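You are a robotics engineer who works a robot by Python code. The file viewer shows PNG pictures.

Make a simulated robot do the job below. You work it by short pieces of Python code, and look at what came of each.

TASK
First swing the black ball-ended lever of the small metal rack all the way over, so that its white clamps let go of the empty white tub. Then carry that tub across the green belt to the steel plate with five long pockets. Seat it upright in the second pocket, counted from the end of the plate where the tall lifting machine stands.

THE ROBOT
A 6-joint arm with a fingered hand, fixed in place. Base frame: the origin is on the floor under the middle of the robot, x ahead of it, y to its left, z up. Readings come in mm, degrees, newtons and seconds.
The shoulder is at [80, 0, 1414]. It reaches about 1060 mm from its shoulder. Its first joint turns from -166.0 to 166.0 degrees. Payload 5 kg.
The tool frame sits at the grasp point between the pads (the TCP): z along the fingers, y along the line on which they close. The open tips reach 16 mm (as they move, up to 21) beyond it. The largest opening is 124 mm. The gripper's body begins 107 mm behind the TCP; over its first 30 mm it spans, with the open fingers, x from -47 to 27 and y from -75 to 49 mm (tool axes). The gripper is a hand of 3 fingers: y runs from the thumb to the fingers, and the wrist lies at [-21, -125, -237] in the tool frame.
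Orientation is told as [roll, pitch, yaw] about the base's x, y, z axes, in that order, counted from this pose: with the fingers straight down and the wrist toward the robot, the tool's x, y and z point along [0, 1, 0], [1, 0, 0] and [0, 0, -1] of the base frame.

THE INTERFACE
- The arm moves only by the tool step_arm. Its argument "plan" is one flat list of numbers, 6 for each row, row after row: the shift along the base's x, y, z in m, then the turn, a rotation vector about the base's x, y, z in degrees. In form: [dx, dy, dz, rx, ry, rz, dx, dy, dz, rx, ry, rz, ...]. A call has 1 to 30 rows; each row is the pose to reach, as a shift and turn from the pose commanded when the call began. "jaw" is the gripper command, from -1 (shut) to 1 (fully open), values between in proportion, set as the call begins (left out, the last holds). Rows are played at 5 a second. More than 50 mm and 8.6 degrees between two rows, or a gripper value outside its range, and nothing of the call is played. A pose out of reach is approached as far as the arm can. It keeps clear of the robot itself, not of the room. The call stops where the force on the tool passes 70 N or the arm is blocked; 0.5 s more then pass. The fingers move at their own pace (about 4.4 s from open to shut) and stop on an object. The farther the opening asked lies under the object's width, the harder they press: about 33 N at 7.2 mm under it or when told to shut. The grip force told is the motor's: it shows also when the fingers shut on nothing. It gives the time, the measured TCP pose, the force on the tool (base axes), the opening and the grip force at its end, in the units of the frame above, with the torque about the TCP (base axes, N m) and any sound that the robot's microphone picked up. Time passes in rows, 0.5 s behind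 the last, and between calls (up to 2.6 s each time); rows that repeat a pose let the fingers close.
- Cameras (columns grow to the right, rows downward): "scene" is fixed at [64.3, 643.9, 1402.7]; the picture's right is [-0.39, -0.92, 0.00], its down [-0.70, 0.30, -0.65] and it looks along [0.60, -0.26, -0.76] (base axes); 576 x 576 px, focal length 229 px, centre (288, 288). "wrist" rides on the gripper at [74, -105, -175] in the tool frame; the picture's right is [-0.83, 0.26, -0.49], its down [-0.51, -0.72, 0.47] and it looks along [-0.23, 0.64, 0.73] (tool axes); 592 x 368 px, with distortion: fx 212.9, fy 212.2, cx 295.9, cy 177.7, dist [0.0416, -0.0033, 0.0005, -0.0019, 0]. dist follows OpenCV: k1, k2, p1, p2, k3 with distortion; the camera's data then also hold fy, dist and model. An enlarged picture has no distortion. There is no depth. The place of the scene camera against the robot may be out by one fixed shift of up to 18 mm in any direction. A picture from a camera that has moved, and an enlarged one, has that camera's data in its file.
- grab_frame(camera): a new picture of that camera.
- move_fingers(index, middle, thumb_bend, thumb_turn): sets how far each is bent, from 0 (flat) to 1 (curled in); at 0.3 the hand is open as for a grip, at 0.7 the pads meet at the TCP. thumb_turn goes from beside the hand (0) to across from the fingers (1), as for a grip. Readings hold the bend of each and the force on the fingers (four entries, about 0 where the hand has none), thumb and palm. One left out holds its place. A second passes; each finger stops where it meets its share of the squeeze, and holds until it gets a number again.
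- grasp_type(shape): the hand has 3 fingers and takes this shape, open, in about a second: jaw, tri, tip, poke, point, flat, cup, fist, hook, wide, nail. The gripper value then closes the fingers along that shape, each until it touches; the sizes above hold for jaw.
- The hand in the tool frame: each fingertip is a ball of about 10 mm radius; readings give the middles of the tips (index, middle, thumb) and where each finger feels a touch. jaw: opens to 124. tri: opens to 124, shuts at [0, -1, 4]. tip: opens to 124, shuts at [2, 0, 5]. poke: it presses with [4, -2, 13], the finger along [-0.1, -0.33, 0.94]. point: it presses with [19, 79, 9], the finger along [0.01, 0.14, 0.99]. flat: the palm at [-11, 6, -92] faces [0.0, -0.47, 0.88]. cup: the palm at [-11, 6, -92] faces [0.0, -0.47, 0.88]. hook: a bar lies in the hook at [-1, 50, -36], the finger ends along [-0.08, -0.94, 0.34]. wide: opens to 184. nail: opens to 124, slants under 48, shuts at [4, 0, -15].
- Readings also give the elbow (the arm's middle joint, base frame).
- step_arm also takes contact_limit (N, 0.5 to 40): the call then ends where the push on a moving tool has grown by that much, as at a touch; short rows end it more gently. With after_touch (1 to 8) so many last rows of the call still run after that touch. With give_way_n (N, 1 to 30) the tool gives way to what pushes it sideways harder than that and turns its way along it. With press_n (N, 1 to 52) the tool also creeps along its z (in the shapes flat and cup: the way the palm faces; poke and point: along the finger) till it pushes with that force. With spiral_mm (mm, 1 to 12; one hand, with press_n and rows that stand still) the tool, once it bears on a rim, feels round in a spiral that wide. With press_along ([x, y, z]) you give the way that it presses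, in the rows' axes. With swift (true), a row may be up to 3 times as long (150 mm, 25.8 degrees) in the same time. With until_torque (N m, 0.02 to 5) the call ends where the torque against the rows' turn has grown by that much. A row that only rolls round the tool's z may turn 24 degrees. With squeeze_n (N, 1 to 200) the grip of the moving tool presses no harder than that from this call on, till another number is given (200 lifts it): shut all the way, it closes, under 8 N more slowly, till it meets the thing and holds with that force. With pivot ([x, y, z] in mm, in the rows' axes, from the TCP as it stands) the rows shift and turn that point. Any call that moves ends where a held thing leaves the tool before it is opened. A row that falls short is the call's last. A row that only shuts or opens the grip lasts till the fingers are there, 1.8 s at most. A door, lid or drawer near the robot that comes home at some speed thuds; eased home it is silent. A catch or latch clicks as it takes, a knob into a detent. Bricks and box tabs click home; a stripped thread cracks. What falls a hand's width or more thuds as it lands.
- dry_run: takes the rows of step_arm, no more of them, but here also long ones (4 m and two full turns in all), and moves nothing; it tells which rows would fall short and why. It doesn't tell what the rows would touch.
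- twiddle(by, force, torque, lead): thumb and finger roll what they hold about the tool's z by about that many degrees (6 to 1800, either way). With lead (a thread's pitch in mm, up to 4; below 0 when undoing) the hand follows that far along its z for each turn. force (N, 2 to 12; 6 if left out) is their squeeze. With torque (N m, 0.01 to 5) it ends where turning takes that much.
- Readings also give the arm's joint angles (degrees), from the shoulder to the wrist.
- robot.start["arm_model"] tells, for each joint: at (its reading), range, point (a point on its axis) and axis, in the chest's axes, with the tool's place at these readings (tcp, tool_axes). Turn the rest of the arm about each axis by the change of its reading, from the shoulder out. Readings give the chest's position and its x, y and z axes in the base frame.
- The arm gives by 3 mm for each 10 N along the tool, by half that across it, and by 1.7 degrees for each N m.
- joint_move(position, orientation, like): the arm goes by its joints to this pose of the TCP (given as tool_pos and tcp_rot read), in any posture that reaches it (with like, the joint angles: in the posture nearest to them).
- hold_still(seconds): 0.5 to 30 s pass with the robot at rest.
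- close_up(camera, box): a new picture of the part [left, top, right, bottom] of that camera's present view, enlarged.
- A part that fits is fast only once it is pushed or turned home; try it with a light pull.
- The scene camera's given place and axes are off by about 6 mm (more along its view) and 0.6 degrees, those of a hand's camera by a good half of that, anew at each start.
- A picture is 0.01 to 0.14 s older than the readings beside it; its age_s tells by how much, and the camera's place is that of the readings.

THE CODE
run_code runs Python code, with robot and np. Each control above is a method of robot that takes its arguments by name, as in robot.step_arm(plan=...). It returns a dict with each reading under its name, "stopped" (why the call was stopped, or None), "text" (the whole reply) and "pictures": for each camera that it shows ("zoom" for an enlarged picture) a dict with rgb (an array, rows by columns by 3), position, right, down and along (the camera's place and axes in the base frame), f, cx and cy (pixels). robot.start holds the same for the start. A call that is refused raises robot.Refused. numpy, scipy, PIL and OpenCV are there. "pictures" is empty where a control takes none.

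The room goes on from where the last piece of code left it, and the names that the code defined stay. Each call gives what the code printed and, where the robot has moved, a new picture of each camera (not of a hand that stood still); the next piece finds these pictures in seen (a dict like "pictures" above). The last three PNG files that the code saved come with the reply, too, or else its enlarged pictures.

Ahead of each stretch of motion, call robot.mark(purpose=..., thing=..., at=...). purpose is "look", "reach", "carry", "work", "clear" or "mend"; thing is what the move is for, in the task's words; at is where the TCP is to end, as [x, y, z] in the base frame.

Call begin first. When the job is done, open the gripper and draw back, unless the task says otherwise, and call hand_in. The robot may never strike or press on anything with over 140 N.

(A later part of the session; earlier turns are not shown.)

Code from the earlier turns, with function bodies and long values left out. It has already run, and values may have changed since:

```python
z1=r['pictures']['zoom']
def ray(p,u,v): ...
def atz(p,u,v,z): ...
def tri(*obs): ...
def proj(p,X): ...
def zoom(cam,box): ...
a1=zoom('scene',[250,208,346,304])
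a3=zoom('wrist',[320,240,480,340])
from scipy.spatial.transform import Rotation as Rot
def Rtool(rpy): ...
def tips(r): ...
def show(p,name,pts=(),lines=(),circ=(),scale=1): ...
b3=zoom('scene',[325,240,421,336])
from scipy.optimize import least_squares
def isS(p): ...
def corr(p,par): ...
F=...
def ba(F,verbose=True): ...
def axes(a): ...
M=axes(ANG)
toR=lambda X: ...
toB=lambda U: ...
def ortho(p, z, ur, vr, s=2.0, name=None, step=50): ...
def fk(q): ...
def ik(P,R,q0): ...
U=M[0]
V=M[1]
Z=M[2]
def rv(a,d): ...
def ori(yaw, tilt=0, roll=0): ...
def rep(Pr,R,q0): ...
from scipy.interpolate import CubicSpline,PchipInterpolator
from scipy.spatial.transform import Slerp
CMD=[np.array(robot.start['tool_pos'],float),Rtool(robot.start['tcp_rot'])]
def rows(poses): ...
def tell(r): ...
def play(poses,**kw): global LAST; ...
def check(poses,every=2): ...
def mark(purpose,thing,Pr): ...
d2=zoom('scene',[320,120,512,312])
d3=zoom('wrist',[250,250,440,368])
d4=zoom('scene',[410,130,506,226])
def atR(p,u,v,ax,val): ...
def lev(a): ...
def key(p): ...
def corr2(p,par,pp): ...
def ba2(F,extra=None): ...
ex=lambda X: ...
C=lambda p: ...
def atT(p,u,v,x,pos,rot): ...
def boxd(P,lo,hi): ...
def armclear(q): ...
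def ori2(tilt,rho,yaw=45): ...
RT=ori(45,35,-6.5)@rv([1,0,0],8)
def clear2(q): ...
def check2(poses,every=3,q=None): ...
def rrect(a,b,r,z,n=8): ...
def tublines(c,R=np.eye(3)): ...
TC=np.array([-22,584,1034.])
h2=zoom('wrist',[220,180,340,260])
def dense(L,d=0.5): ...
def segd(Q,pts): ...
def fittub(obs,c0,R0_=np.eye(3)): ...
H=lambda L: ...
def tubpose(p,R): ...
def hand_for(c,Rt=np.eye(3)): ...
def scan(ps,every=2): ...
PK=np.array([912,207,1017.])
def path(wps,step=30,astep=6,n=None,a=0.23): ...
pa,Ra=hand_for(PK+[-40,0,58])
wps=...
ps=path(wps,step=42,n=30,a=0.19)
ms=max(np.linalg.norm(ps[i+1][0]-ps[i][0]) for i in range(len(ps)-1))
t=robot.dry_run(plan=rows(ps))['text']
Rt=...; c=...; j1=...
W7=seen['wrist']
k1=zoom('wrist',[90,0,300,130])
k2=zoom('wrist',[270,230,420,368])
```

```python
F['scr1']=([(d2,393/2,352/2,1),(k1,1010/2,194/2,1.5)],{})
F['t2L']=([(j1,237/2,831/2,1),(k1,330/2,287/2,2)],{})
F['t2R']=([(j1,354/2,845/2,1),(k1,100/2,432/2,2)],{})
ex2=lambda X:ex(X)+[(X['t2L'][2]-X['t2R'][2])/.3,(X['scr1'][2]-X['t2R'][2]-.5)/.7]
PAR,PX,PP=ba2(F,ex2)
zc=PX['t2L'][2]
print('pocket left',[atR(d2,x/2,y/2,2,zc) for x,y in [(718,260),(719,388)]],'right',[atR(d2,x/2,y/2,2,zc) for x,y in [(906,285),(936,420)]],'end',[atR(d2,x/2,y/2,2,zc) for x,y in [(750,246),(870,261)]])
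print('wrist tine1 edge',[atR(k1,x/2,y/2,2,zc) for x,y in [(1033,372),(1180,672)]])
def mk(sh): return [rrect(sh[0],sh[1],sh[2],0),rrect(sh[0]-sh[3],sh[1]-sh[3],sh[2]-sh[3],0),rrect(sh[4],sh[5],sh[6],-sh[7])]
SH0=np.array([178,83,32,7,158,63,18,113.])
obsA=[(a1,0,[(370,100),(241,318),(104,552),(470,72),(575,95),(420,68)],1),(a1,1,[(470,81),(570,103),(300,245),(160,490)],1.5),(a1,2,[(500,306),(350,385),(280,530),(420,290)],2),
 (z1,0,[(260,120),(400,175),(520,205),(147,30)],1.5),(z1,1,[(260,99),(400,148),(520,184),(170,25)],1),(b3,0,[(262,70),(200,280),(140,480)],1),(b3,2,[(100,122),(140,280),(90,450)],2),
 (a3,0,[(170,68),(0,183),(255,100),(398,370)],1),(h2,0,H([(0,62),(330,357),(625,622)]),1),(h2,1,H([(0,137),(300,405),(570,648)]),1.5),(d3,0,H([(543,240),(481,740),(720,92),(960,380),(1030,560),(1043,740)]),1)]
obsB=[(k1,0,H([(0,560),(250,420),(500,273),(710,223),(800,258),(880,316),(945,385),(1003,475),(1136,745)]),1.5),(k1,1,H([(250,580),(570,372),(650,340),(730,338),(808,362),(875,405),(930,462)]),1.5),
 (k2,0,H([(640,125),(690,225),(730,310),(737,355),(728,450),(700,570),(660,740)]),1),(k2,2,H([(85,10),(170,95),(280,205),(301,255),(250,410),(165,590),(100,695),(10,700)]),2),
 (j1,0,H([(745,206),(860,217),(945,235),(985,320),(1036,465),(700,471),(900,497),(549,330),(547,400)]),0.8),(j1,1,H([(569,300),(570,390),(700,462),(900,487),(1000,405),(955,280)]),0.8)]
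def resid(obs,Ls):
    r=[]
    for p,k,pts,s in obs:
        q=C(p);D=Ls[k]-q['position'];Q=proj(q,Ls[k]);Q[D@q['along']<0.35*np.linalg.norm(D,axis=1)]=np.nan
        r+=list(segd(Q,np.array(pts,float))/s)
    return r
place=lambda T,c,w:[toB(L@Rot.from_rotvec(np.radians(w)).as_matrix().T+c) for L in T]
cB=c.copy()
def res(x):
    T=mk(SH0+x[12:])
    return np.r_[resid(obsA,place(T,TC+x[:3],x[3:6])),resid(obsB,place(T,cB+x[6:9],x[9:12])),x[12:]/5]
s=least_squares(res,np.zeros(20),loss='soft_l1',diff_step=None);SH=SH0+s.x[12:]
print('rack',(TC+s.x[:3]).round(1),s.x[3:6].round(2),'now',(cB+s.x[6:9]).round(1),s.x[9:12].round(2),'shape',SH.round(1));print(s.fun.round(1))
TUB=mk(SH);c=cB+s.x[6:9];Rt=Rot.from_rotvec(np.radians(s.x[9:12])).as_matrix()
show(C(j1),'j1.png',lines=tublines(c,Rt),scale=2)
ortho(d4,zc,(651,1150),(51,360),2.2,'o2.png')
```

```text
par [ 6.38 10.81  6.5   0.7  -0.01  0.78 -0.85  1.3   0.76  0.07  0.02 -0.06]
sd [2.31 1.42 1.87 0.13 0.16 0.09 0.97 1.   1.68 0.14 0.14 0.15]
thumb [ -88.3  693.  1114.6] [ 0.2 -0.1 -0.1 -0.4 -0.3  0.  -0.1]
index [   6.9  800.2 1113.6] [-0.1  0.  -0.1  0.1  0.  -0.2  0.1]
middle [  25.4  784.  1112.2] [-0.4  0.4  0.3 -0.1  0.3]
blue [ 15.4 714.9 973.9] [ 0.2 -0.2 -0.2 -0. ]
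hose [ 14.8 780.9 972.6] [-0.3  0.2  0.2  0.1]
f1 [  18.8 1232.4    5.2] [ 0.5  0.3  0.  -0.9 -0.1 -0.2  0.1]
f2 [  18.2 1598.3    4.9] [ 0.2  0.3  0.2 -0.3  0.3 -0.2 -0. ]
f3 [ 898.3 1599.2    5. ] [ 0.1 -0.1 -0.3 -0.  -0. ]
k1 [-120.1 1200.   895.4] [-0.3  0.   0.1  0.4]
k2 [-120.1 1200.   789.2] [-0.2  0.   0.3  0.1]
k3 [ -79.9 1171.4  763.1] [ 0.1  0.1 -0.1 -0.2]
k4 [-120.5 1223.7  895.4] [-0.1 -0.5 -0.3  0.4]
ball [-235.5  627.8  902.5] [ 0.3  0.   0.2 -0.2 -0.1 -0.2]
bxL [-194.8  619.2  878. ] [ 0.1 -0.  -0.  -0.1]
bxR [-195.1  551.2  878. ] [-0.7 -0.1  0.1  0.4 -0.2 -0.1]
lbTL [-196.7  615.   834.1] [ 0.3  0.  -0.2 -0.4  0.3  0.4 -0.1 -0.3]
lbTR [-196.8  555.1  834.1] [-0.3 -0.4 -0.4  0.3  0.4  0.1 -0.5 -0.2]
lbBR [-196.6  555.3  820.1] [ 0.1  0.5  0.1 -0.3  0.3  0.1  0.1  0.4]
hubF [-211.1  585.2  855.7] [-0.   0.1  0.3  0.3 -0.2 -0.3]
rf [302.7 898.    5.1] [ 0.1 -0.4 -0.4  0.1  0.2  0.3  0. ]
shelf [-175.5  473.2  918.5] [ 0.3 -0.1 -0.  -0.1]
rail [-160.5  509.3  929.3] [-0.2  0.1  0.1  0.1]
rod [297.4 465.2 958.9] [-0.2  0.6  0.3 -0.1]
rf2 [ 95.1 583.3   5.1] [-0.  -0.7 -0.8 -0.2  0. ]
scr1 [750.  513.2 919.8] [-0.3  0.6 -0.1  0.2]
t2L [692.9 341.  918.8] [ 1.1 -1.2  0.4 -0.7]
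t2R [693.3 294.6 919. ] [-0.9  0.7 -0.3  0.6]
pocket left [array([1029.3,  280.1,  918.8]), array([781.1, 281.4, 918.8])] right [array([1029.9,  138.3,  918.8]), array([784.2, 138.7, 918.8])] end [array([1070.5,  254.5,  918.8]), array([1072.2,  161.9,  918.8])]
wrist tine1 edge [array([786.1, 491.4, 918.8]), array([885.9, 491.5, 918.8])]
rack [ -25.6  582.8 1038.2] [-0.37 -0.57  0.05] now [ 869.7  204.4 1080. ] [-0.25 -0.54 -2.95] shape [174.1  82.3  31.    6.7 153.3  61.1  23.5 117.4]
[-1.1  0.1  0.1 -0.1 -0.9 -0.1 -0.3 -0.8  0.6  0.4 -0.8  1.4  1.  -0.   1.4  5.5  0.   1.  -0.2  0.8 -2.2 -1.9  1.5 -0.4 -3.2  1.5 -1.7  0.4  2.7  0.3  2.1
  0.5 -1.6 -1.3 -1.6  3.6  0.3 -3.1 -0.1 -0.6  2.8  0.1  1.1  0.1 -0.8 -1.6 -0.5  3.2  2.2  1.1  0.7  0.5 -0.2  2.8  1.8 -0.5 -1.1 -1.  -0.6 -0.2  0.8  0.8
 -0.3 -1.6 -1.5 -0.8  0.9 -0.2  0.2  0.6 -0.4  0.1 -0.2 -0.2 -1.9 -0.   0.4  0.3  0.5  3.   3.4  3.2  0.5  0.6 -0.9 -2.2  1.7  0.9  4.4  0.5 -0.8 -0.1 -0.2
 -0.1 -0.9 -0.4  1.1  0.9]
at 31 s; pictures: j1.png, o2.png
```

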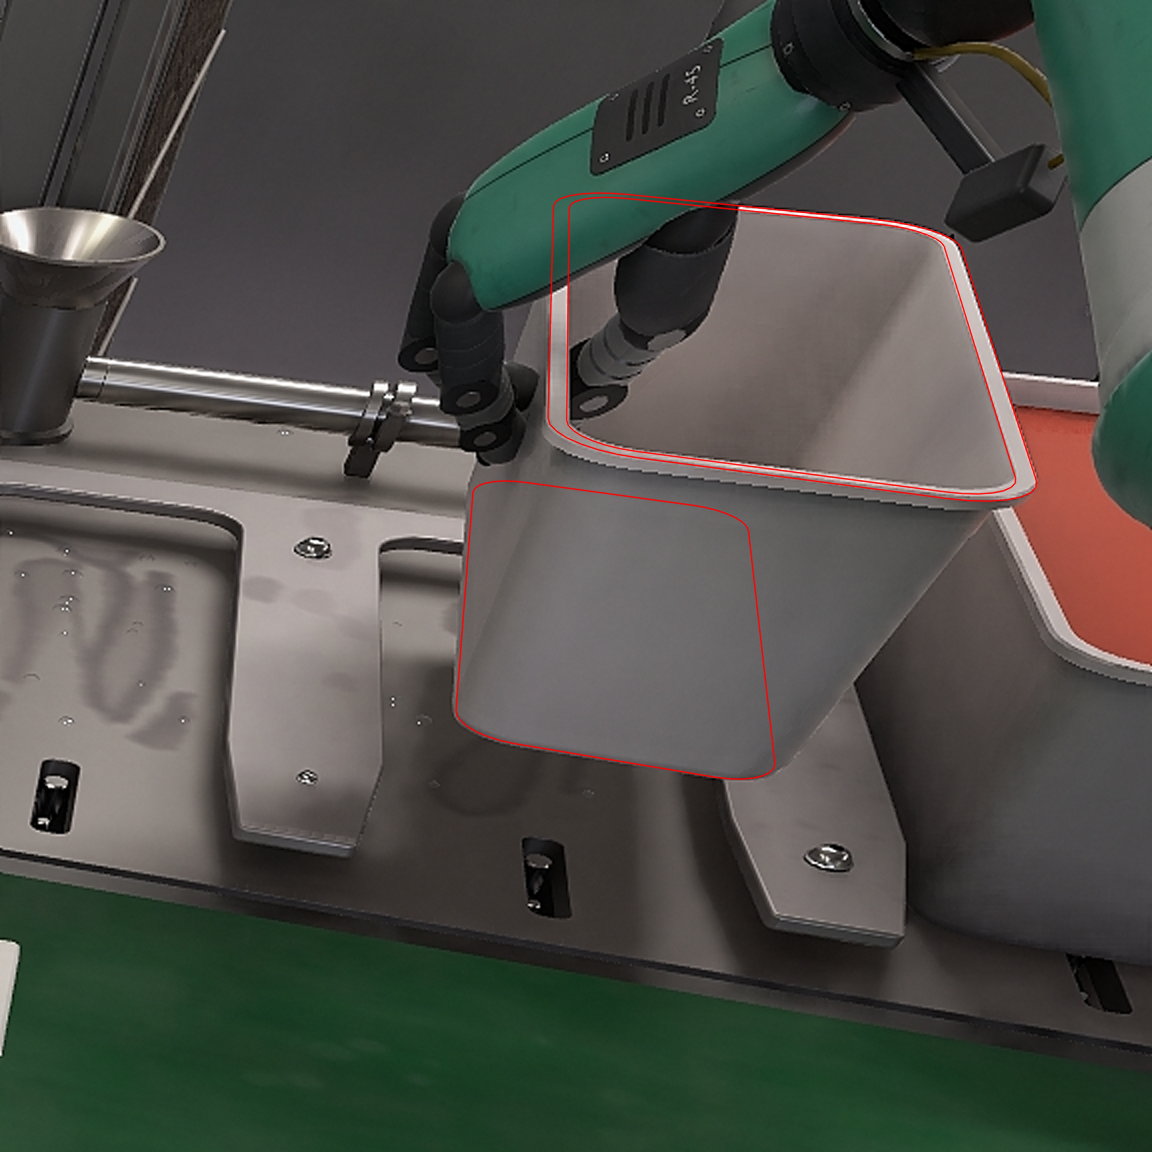

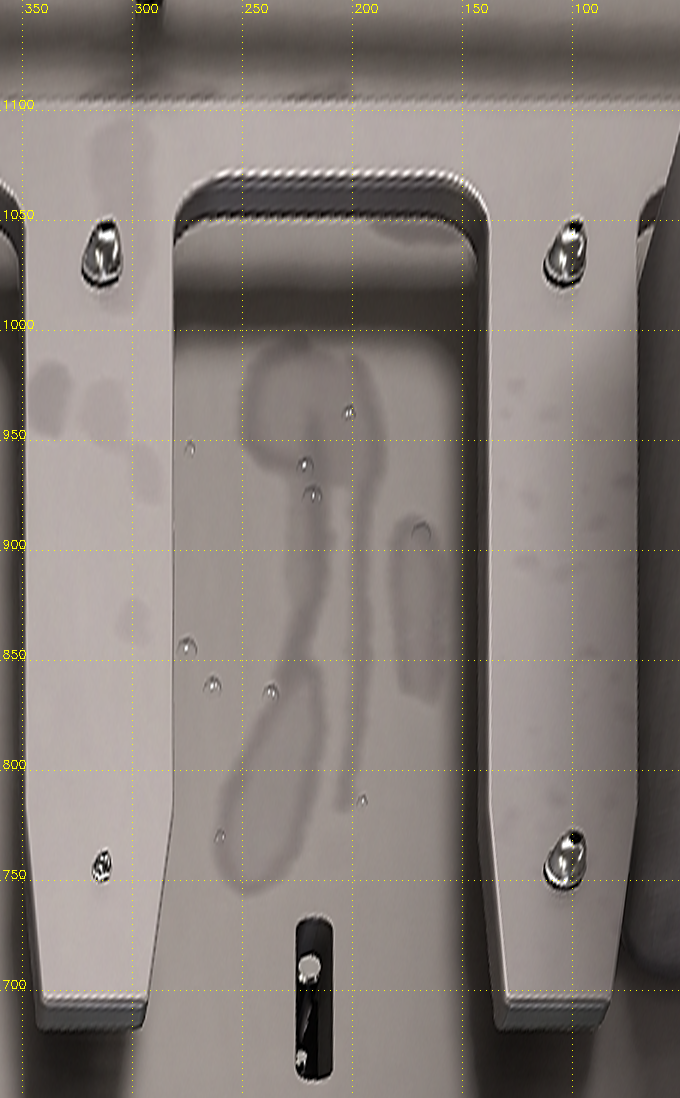

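```python
def shift_tub(c,dc,w):
    Rw=Rot.from_rotvec(np.radians(w)).as_matrix();p=toR(CMD[0])
    return c+np.array(dc)+Rw@(p-c),M.T@Rw@M@CMD[1]
dc=np.array([897,209.8,1048])-c
pb,Rb=shift_tub(c,dc,[0,0.1,2.8]);print(pb)
mark('carry','empty white tub',pb-[0,0,26])
ps=path([(pb,Rb)],step=12)
print(robot.dry_run(plan=rows(ps+[(pb-[0,0,34],Rb)]))['text'])
r=play(ps)
c=c+dc;Rt=Rot.from_rotvec(np.radians([0,0.1,2.8])).as_matrix()@Rt
j2=zoom('scene',[410,115,520,225])
gh=[toB([[u,v,z] for u,v,z in L]) for L in ([(1040,281.5,919),(785,281.5,919),(785,281.5,928)],[(1040,138,919),(785,138,919),(785,138,928)])]
show(C(j2),'j1.png',lines=tublines(c,Rt)+gh,scale=2)
ortho(j2,1048,(651,1150),(51,360),2.2,'o2.png')
```

```text
[ 881.93488263  284.4138887  1008.07247483]
every row is in reach
fingertips at the last pose, as now bent (base frame): [[825.0, -419.0, 966.0], [841.0, -431.0, 979.0], [818.0, -434.0, 976.0]]
stopped None | room [ 882.7  283.6 1008.6] rot [-35.3, 12.8, 44.4] F(room) [ 0.2  0.2 -1.8] T(room) [ 0.11  0.01 -0.01] w 0.0 gf 33.2 ff [22.4, 8.0, 0.1, 0.0, 30.2, 0.0] q [32.8, 52.9, 0.0, 49.9, 20.8, -68.7, -94.5]
at 33 s; pictures: scene, wrist, j1.png, o2.png
```

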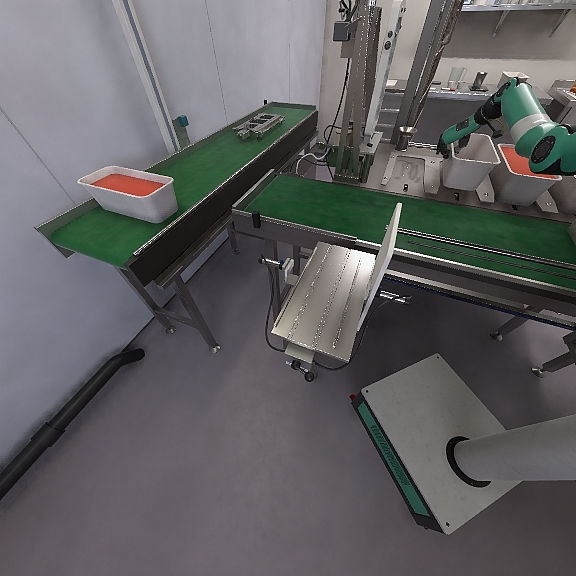

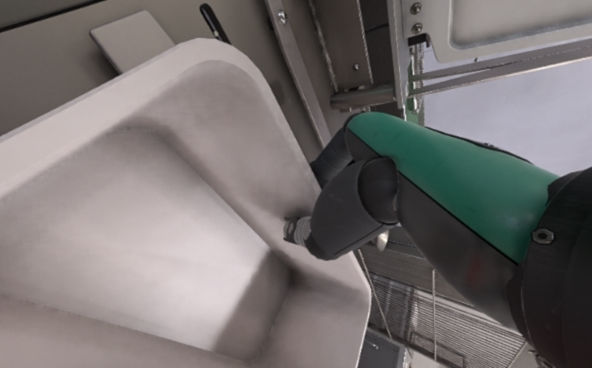

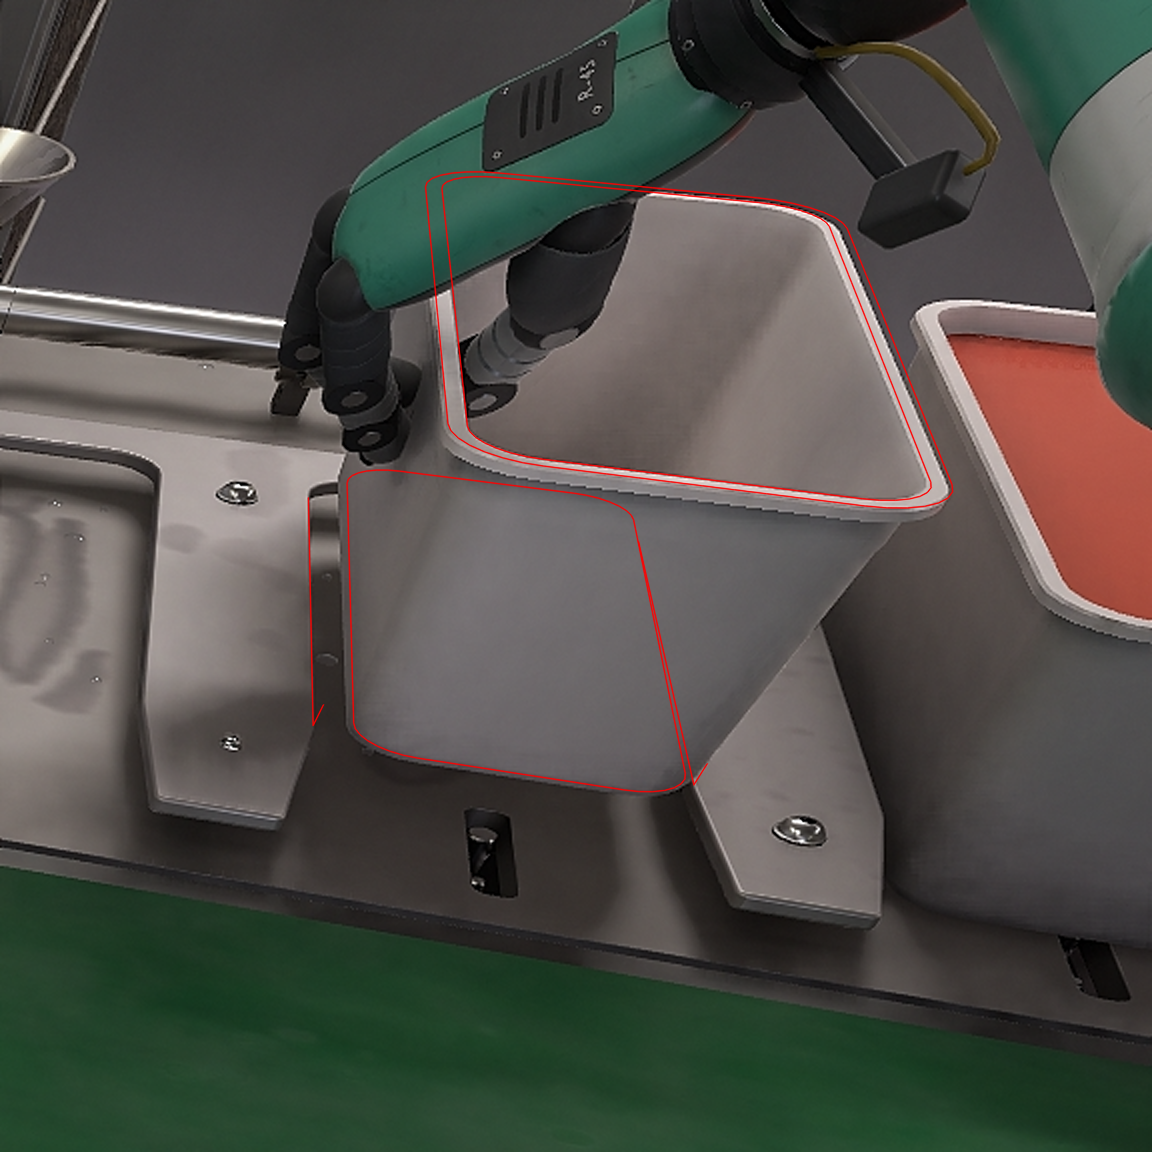

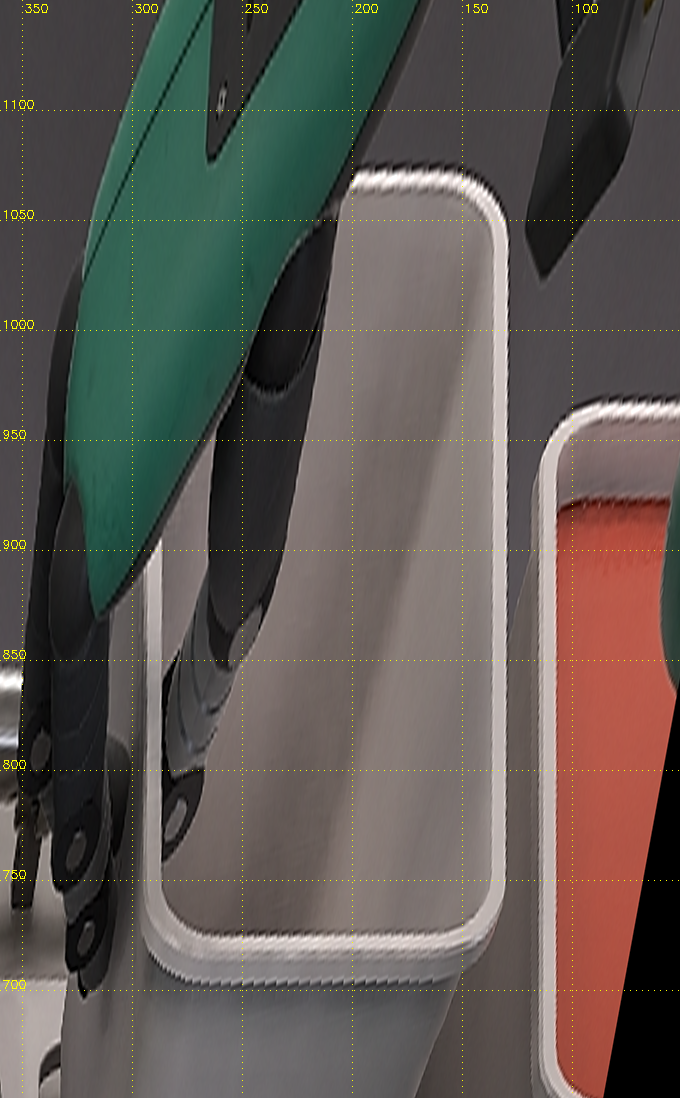

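```python
ps=[(pb+[0,-2*min(1,d/8),-d],Rb) for d in (4,8,12,16,19,22,24,26,28,30,32,34)]
r=play(ps,contact_limit=4);print(r['text'])
j3=zoom('scene',[425,120,545,240]);show(j3,'j1.png',scale=2)
zr=1048+r['tool_pos'][2]-1008.6;print(zr)
ortho(j3,zr,(651,1150),(-99,360),2.0,'o2.png')
```

```text
stopped stopped in row 11: the force on the tool changed by as much as was asked; the commanded pose now lies on the row's line, as far along as the tool got | room [883.6 282.6 980.7] rot [-35.5, 12.9, 44.4] F(room) [-0.4  0.4 -2.3] T(room) [ 0.11 -0.03  0.  ] w 0.0 gf 33.0 ff [22.9, 8.5, 0.0, 0.0, 31.2, 0.0] q [33.0, 52.3, 0.0, 46.7, 21.4, -65.1, -96.1]
clock: 35.3
tool_pos: [824.6, -425.0, 980.7]
tcp_rot: [-35.5, 12.9, 44.4]
contact_force: [0.0, 0.5, -2.3]
torque: [0.06, -0.1, 0.0]
gripper_width: 0.0
grasp_force: 33.0
shape: jaw
bend: [0.7, 0.71, 0.69, 1.0]
finger forces: [22.9, 8.5, 0.0, 0.0, 31.2, 0.0]
fingertips: [[9.2, 5.1, 4.7], [-15.2, 5.5, 4.5], [0.6, -11.7, 3.1]]
touch: [[9.3, -1.1, 5.7], [-15.1, -1.0, 4.9], [0.1, -4.5, 1.4]]
joint angles: [33.0, 52.3, 0.0, 46.7, 21.4, -65.1, -96.1]
elbow: [377.3, -192.6, 1188.4]
joints allow a turn about the tool's z of: [150.0, -20.0]
chest position: [0.3, -0.5, 1414.4]
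chest axes: [[1.0, 0.0, -0.0001], [0.0, 1.0, 0.0001], [0.0001, -0.0001, 1.0]]
stopped in row 11: the force on the tool changed by as much as was asked; the commanded pose now lies on the row's line, as far along as the tool got
1020.1
at 35 s; pictures: scene, wrist, j1.png, o2.png
```

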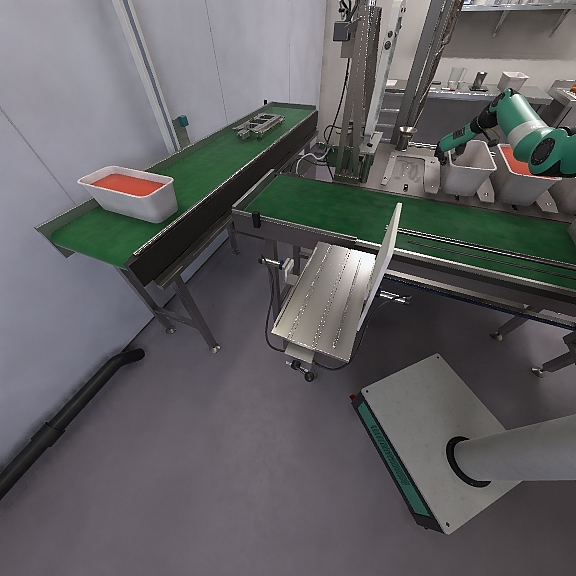

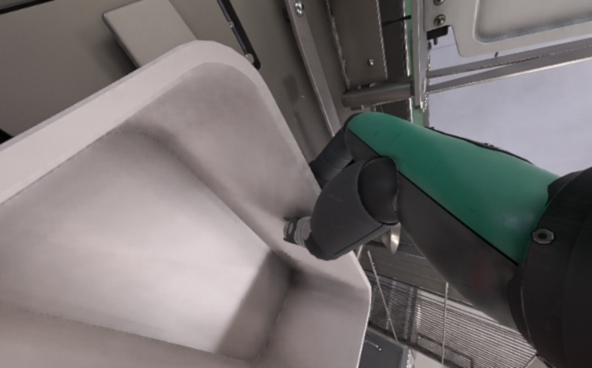

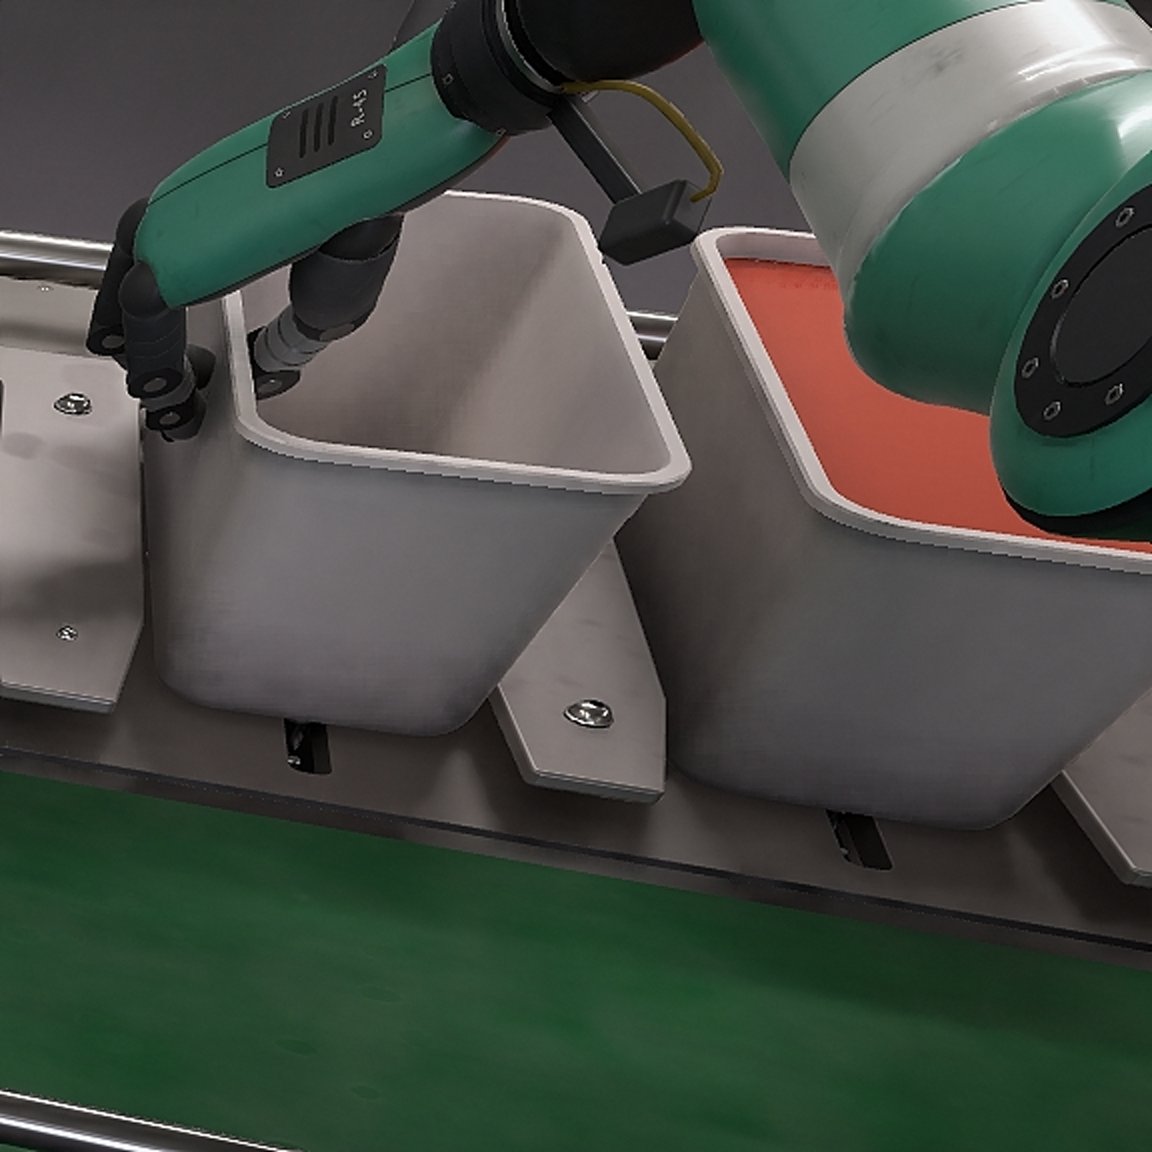

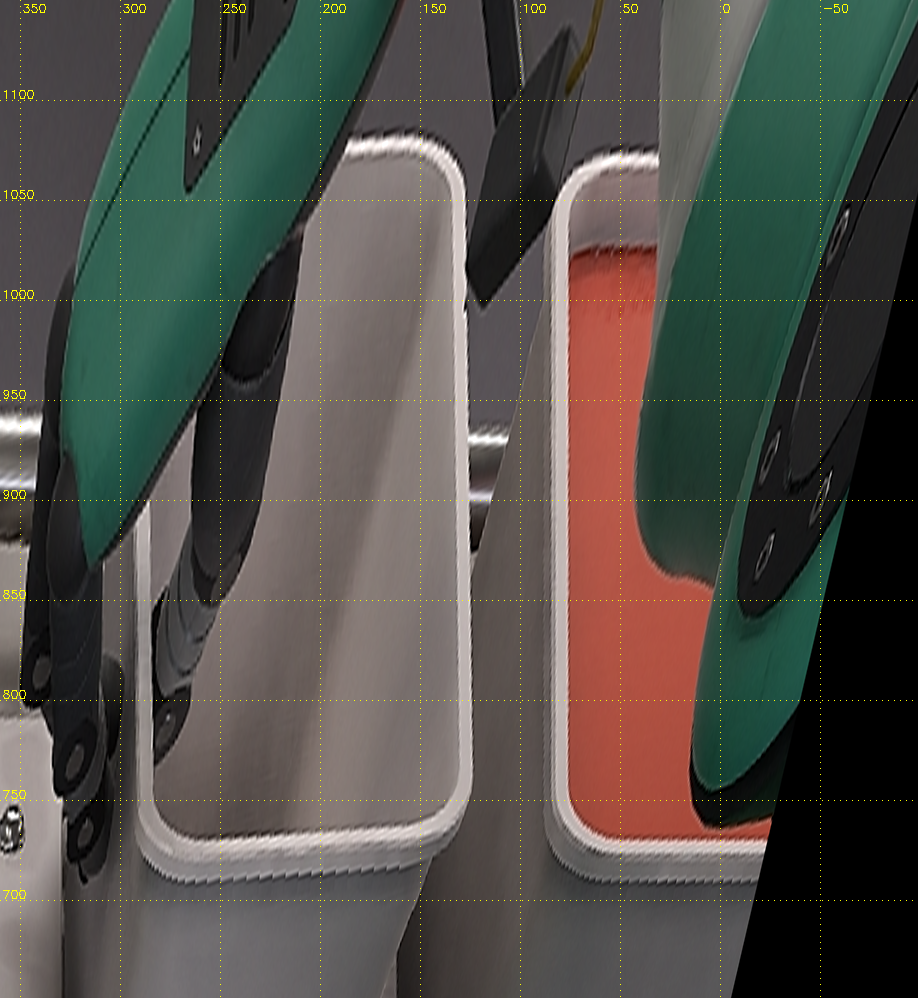

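```python
p0=toR(CMD[0]);Rc=CMD[1];pe=p0+[-150,15,165]
mark('clear','empty white tub',pe)
r=play([(p0-[0,0,1],Rc)]*6,jaw=-0.1);print(r['text'])
if not r['stopped'] and r['gripper_width']>35 and max(r['finger forces'])<1:
    ps=path([(p0+[-40,8,70],Rc),(pe,Rc)],step=30)
    r=play(ps,jaw=0.4);print(r['text'])
j4=zoom('scene',[425,120,545,240]);show(j4,'j1.png',scale=2)
ortho(j4,1020,(651,1150),(-99,360),2.0,'o2.png')
```

```text
stopped None | room [883.3 281.9 981.5] rot [-35.5, 12.9, 44.4] F(room) [-0.9  0.8  0.1] T(room) [-0.01  0.01  0.  ] w 55.5 gf 0.1 ff [0.0, 0.0, 0.0, 0.0, 0.0, 0.1] q [33.0, 52.3, 0.0, 46.5, 21.4, -64.9, -96.2]
clock: 37.0
tool_pos: [823.9, -425.3, 981.5]
tcp_rot: [-35.5, 12.9, 44.4]
contact_force: [-0.1, 1.2, 0.1]
mean force: [-0.24, -0.24, 0.64]
torque: [0.0, 0.02, 0.0]
gripper_width: 55.5
grasp_force: 0.1
shape: jaw
bend: [0.52, 0.52, 0.52, 1.0]
finger forces: [0.0, 0.0, 0.0, 0.0, 0.0, 0.1]
fingertips: [[8.7, 36.5, 5.1], [-14.9, 37.3, 4.1], [-0.2, -38.7, 3.1]]
joint angles: [33.0, 52.3, 0.0, 46.5, 21.4, -64.9, -96.2]
elbow: [377.3, -192.6, 1188.4]
joints allow a turn about the tool's z of: [150.0, -20.0]
chest position: [0.3, -0.5, 1414.4]
chest axes: [[1.0, 0.0, 0.0], [0.0, 1.0, 0.0001], [0.0, -0.0001, 1.0]]
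stopped None | room [ 734.8  298.6 1146.3] rot [-35.5, 12.8, 44.5] F(room) [ 0.4 -1.2  0.7] T(room) [-0.02  0.05 -0.03] w 82.8 gf 0.1 ff [0.0, 0.0, 0.0, 0.0, 0.0, 0.0] q [28.3, 41.4, 0.0, 96.6, 16.9, -100.6, -79.6]
clock: 39.4
tool_pos: [730.7, -308.4, 1146.3]
tcp_rot: [-35.5, 12.8, 44.5]
contact_force: [-0.6, -1.1, 0.7]
torque: [0.02, 0.05, -0.03]
gripper_width: 82.8
grasp_force: 0.1
shape: jaw
bend: [0.42, 0.42, 0.45, 0.99]
finger forces: [0.0, 0.0, 0.0, 0.0, 0.0, 0.0]
fingertips: [[8.8, 52.6, 4.7], [-15.7, 52.4, 4.5], [-0.1, -54.1, 3.3]]
joint angles: [28.3, 41.4, 0.0, 96.6, 16.9, -100.6, -79.6]
elbow: [349.2, -143.0, 1131.2]
joints allow a turn about the tool's z of: [190.0, -30.0]
chest position: [0.3, -0.5, 1414.4]
chest axes: [[1.0, 0.0, -0.0001], [0.0, 1.0, 0.0], [0.0001, 0.0, 1.0]]
at 39 s; pictures: scene, wrist, j1.png, o2.png
```

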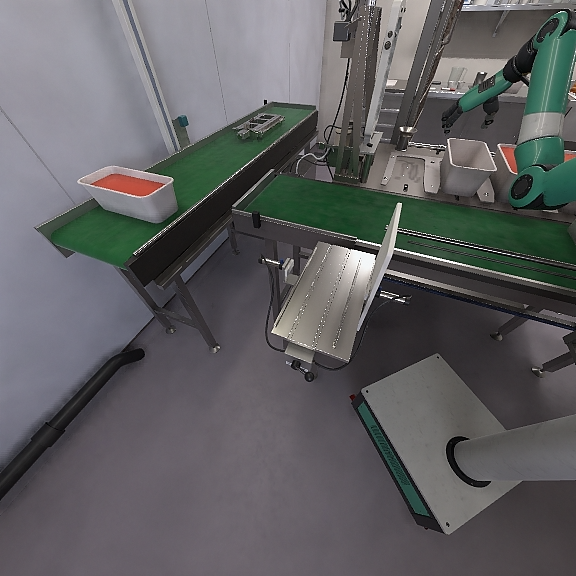

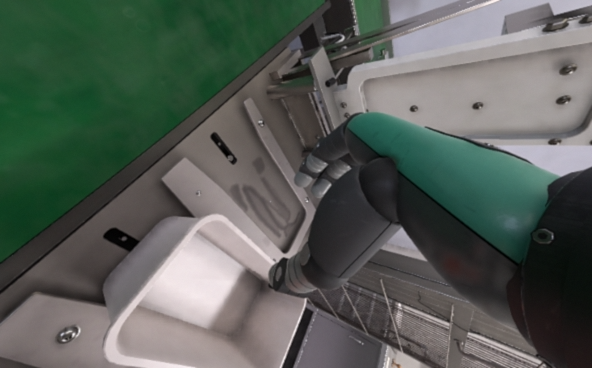

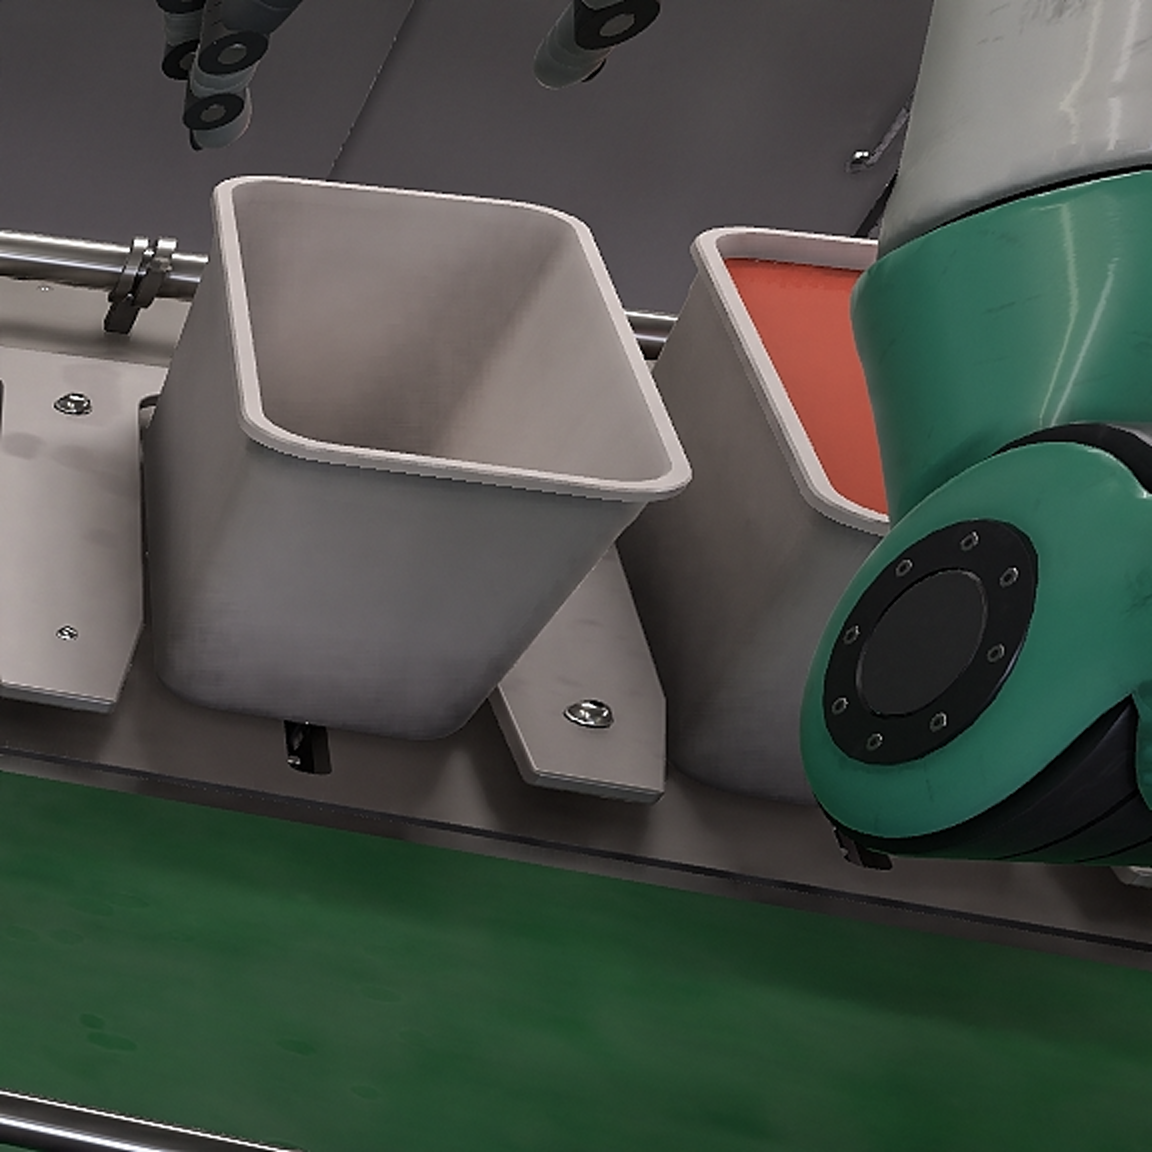

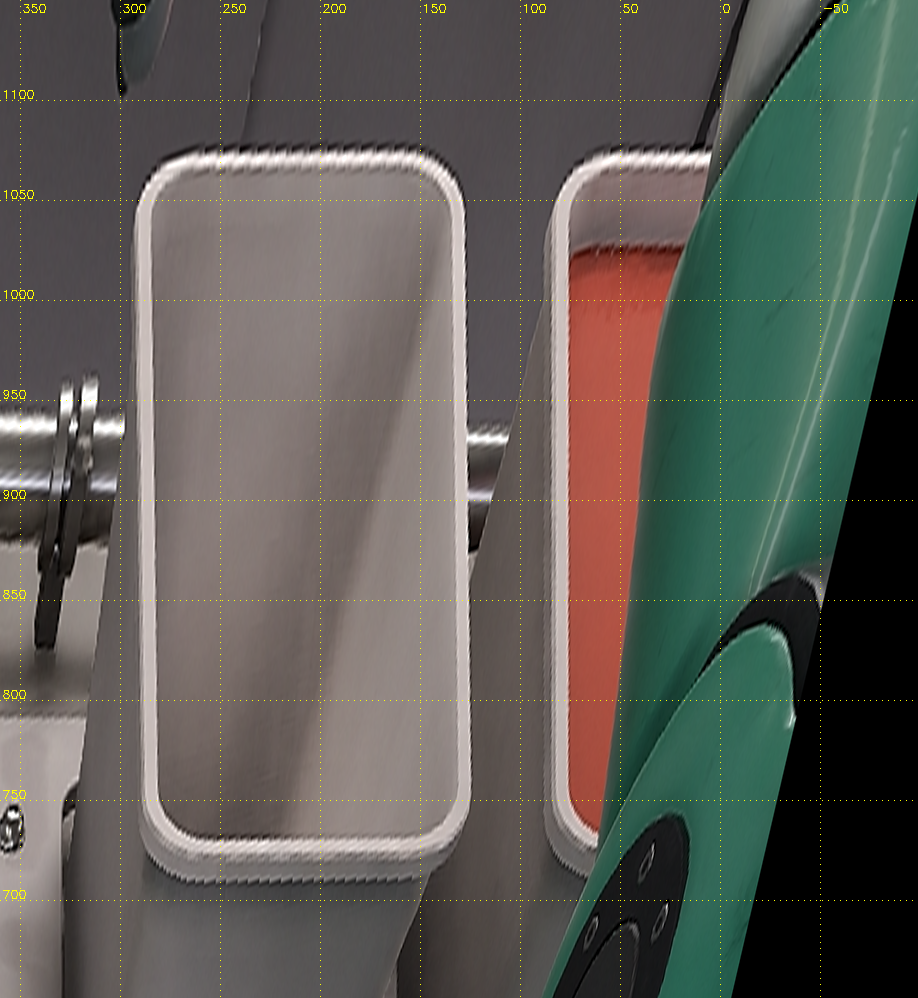

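```python
m1=zoom('scene',[262,325,342,405]);m2=zoom('scene',[240,200,420,390])
```

```text
at 39 s; pictures: 073_zoom.png, 074_zoom.png
```

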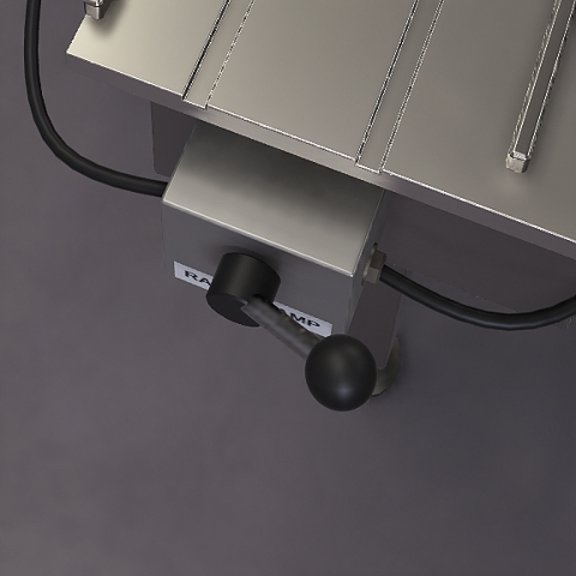

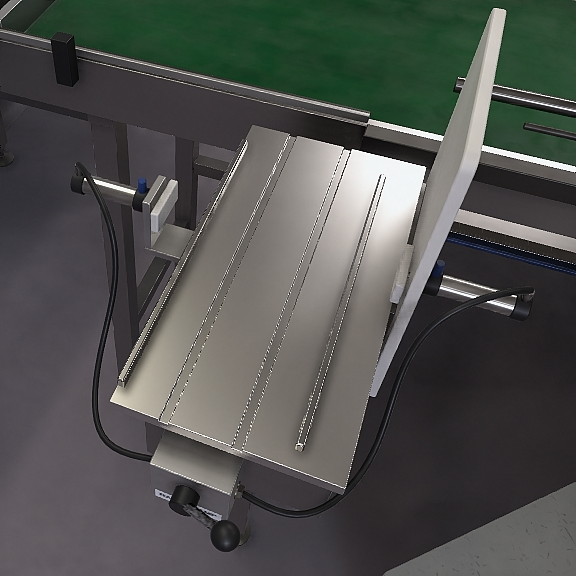

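Request:
hand_in()

```text
Handed in.
```

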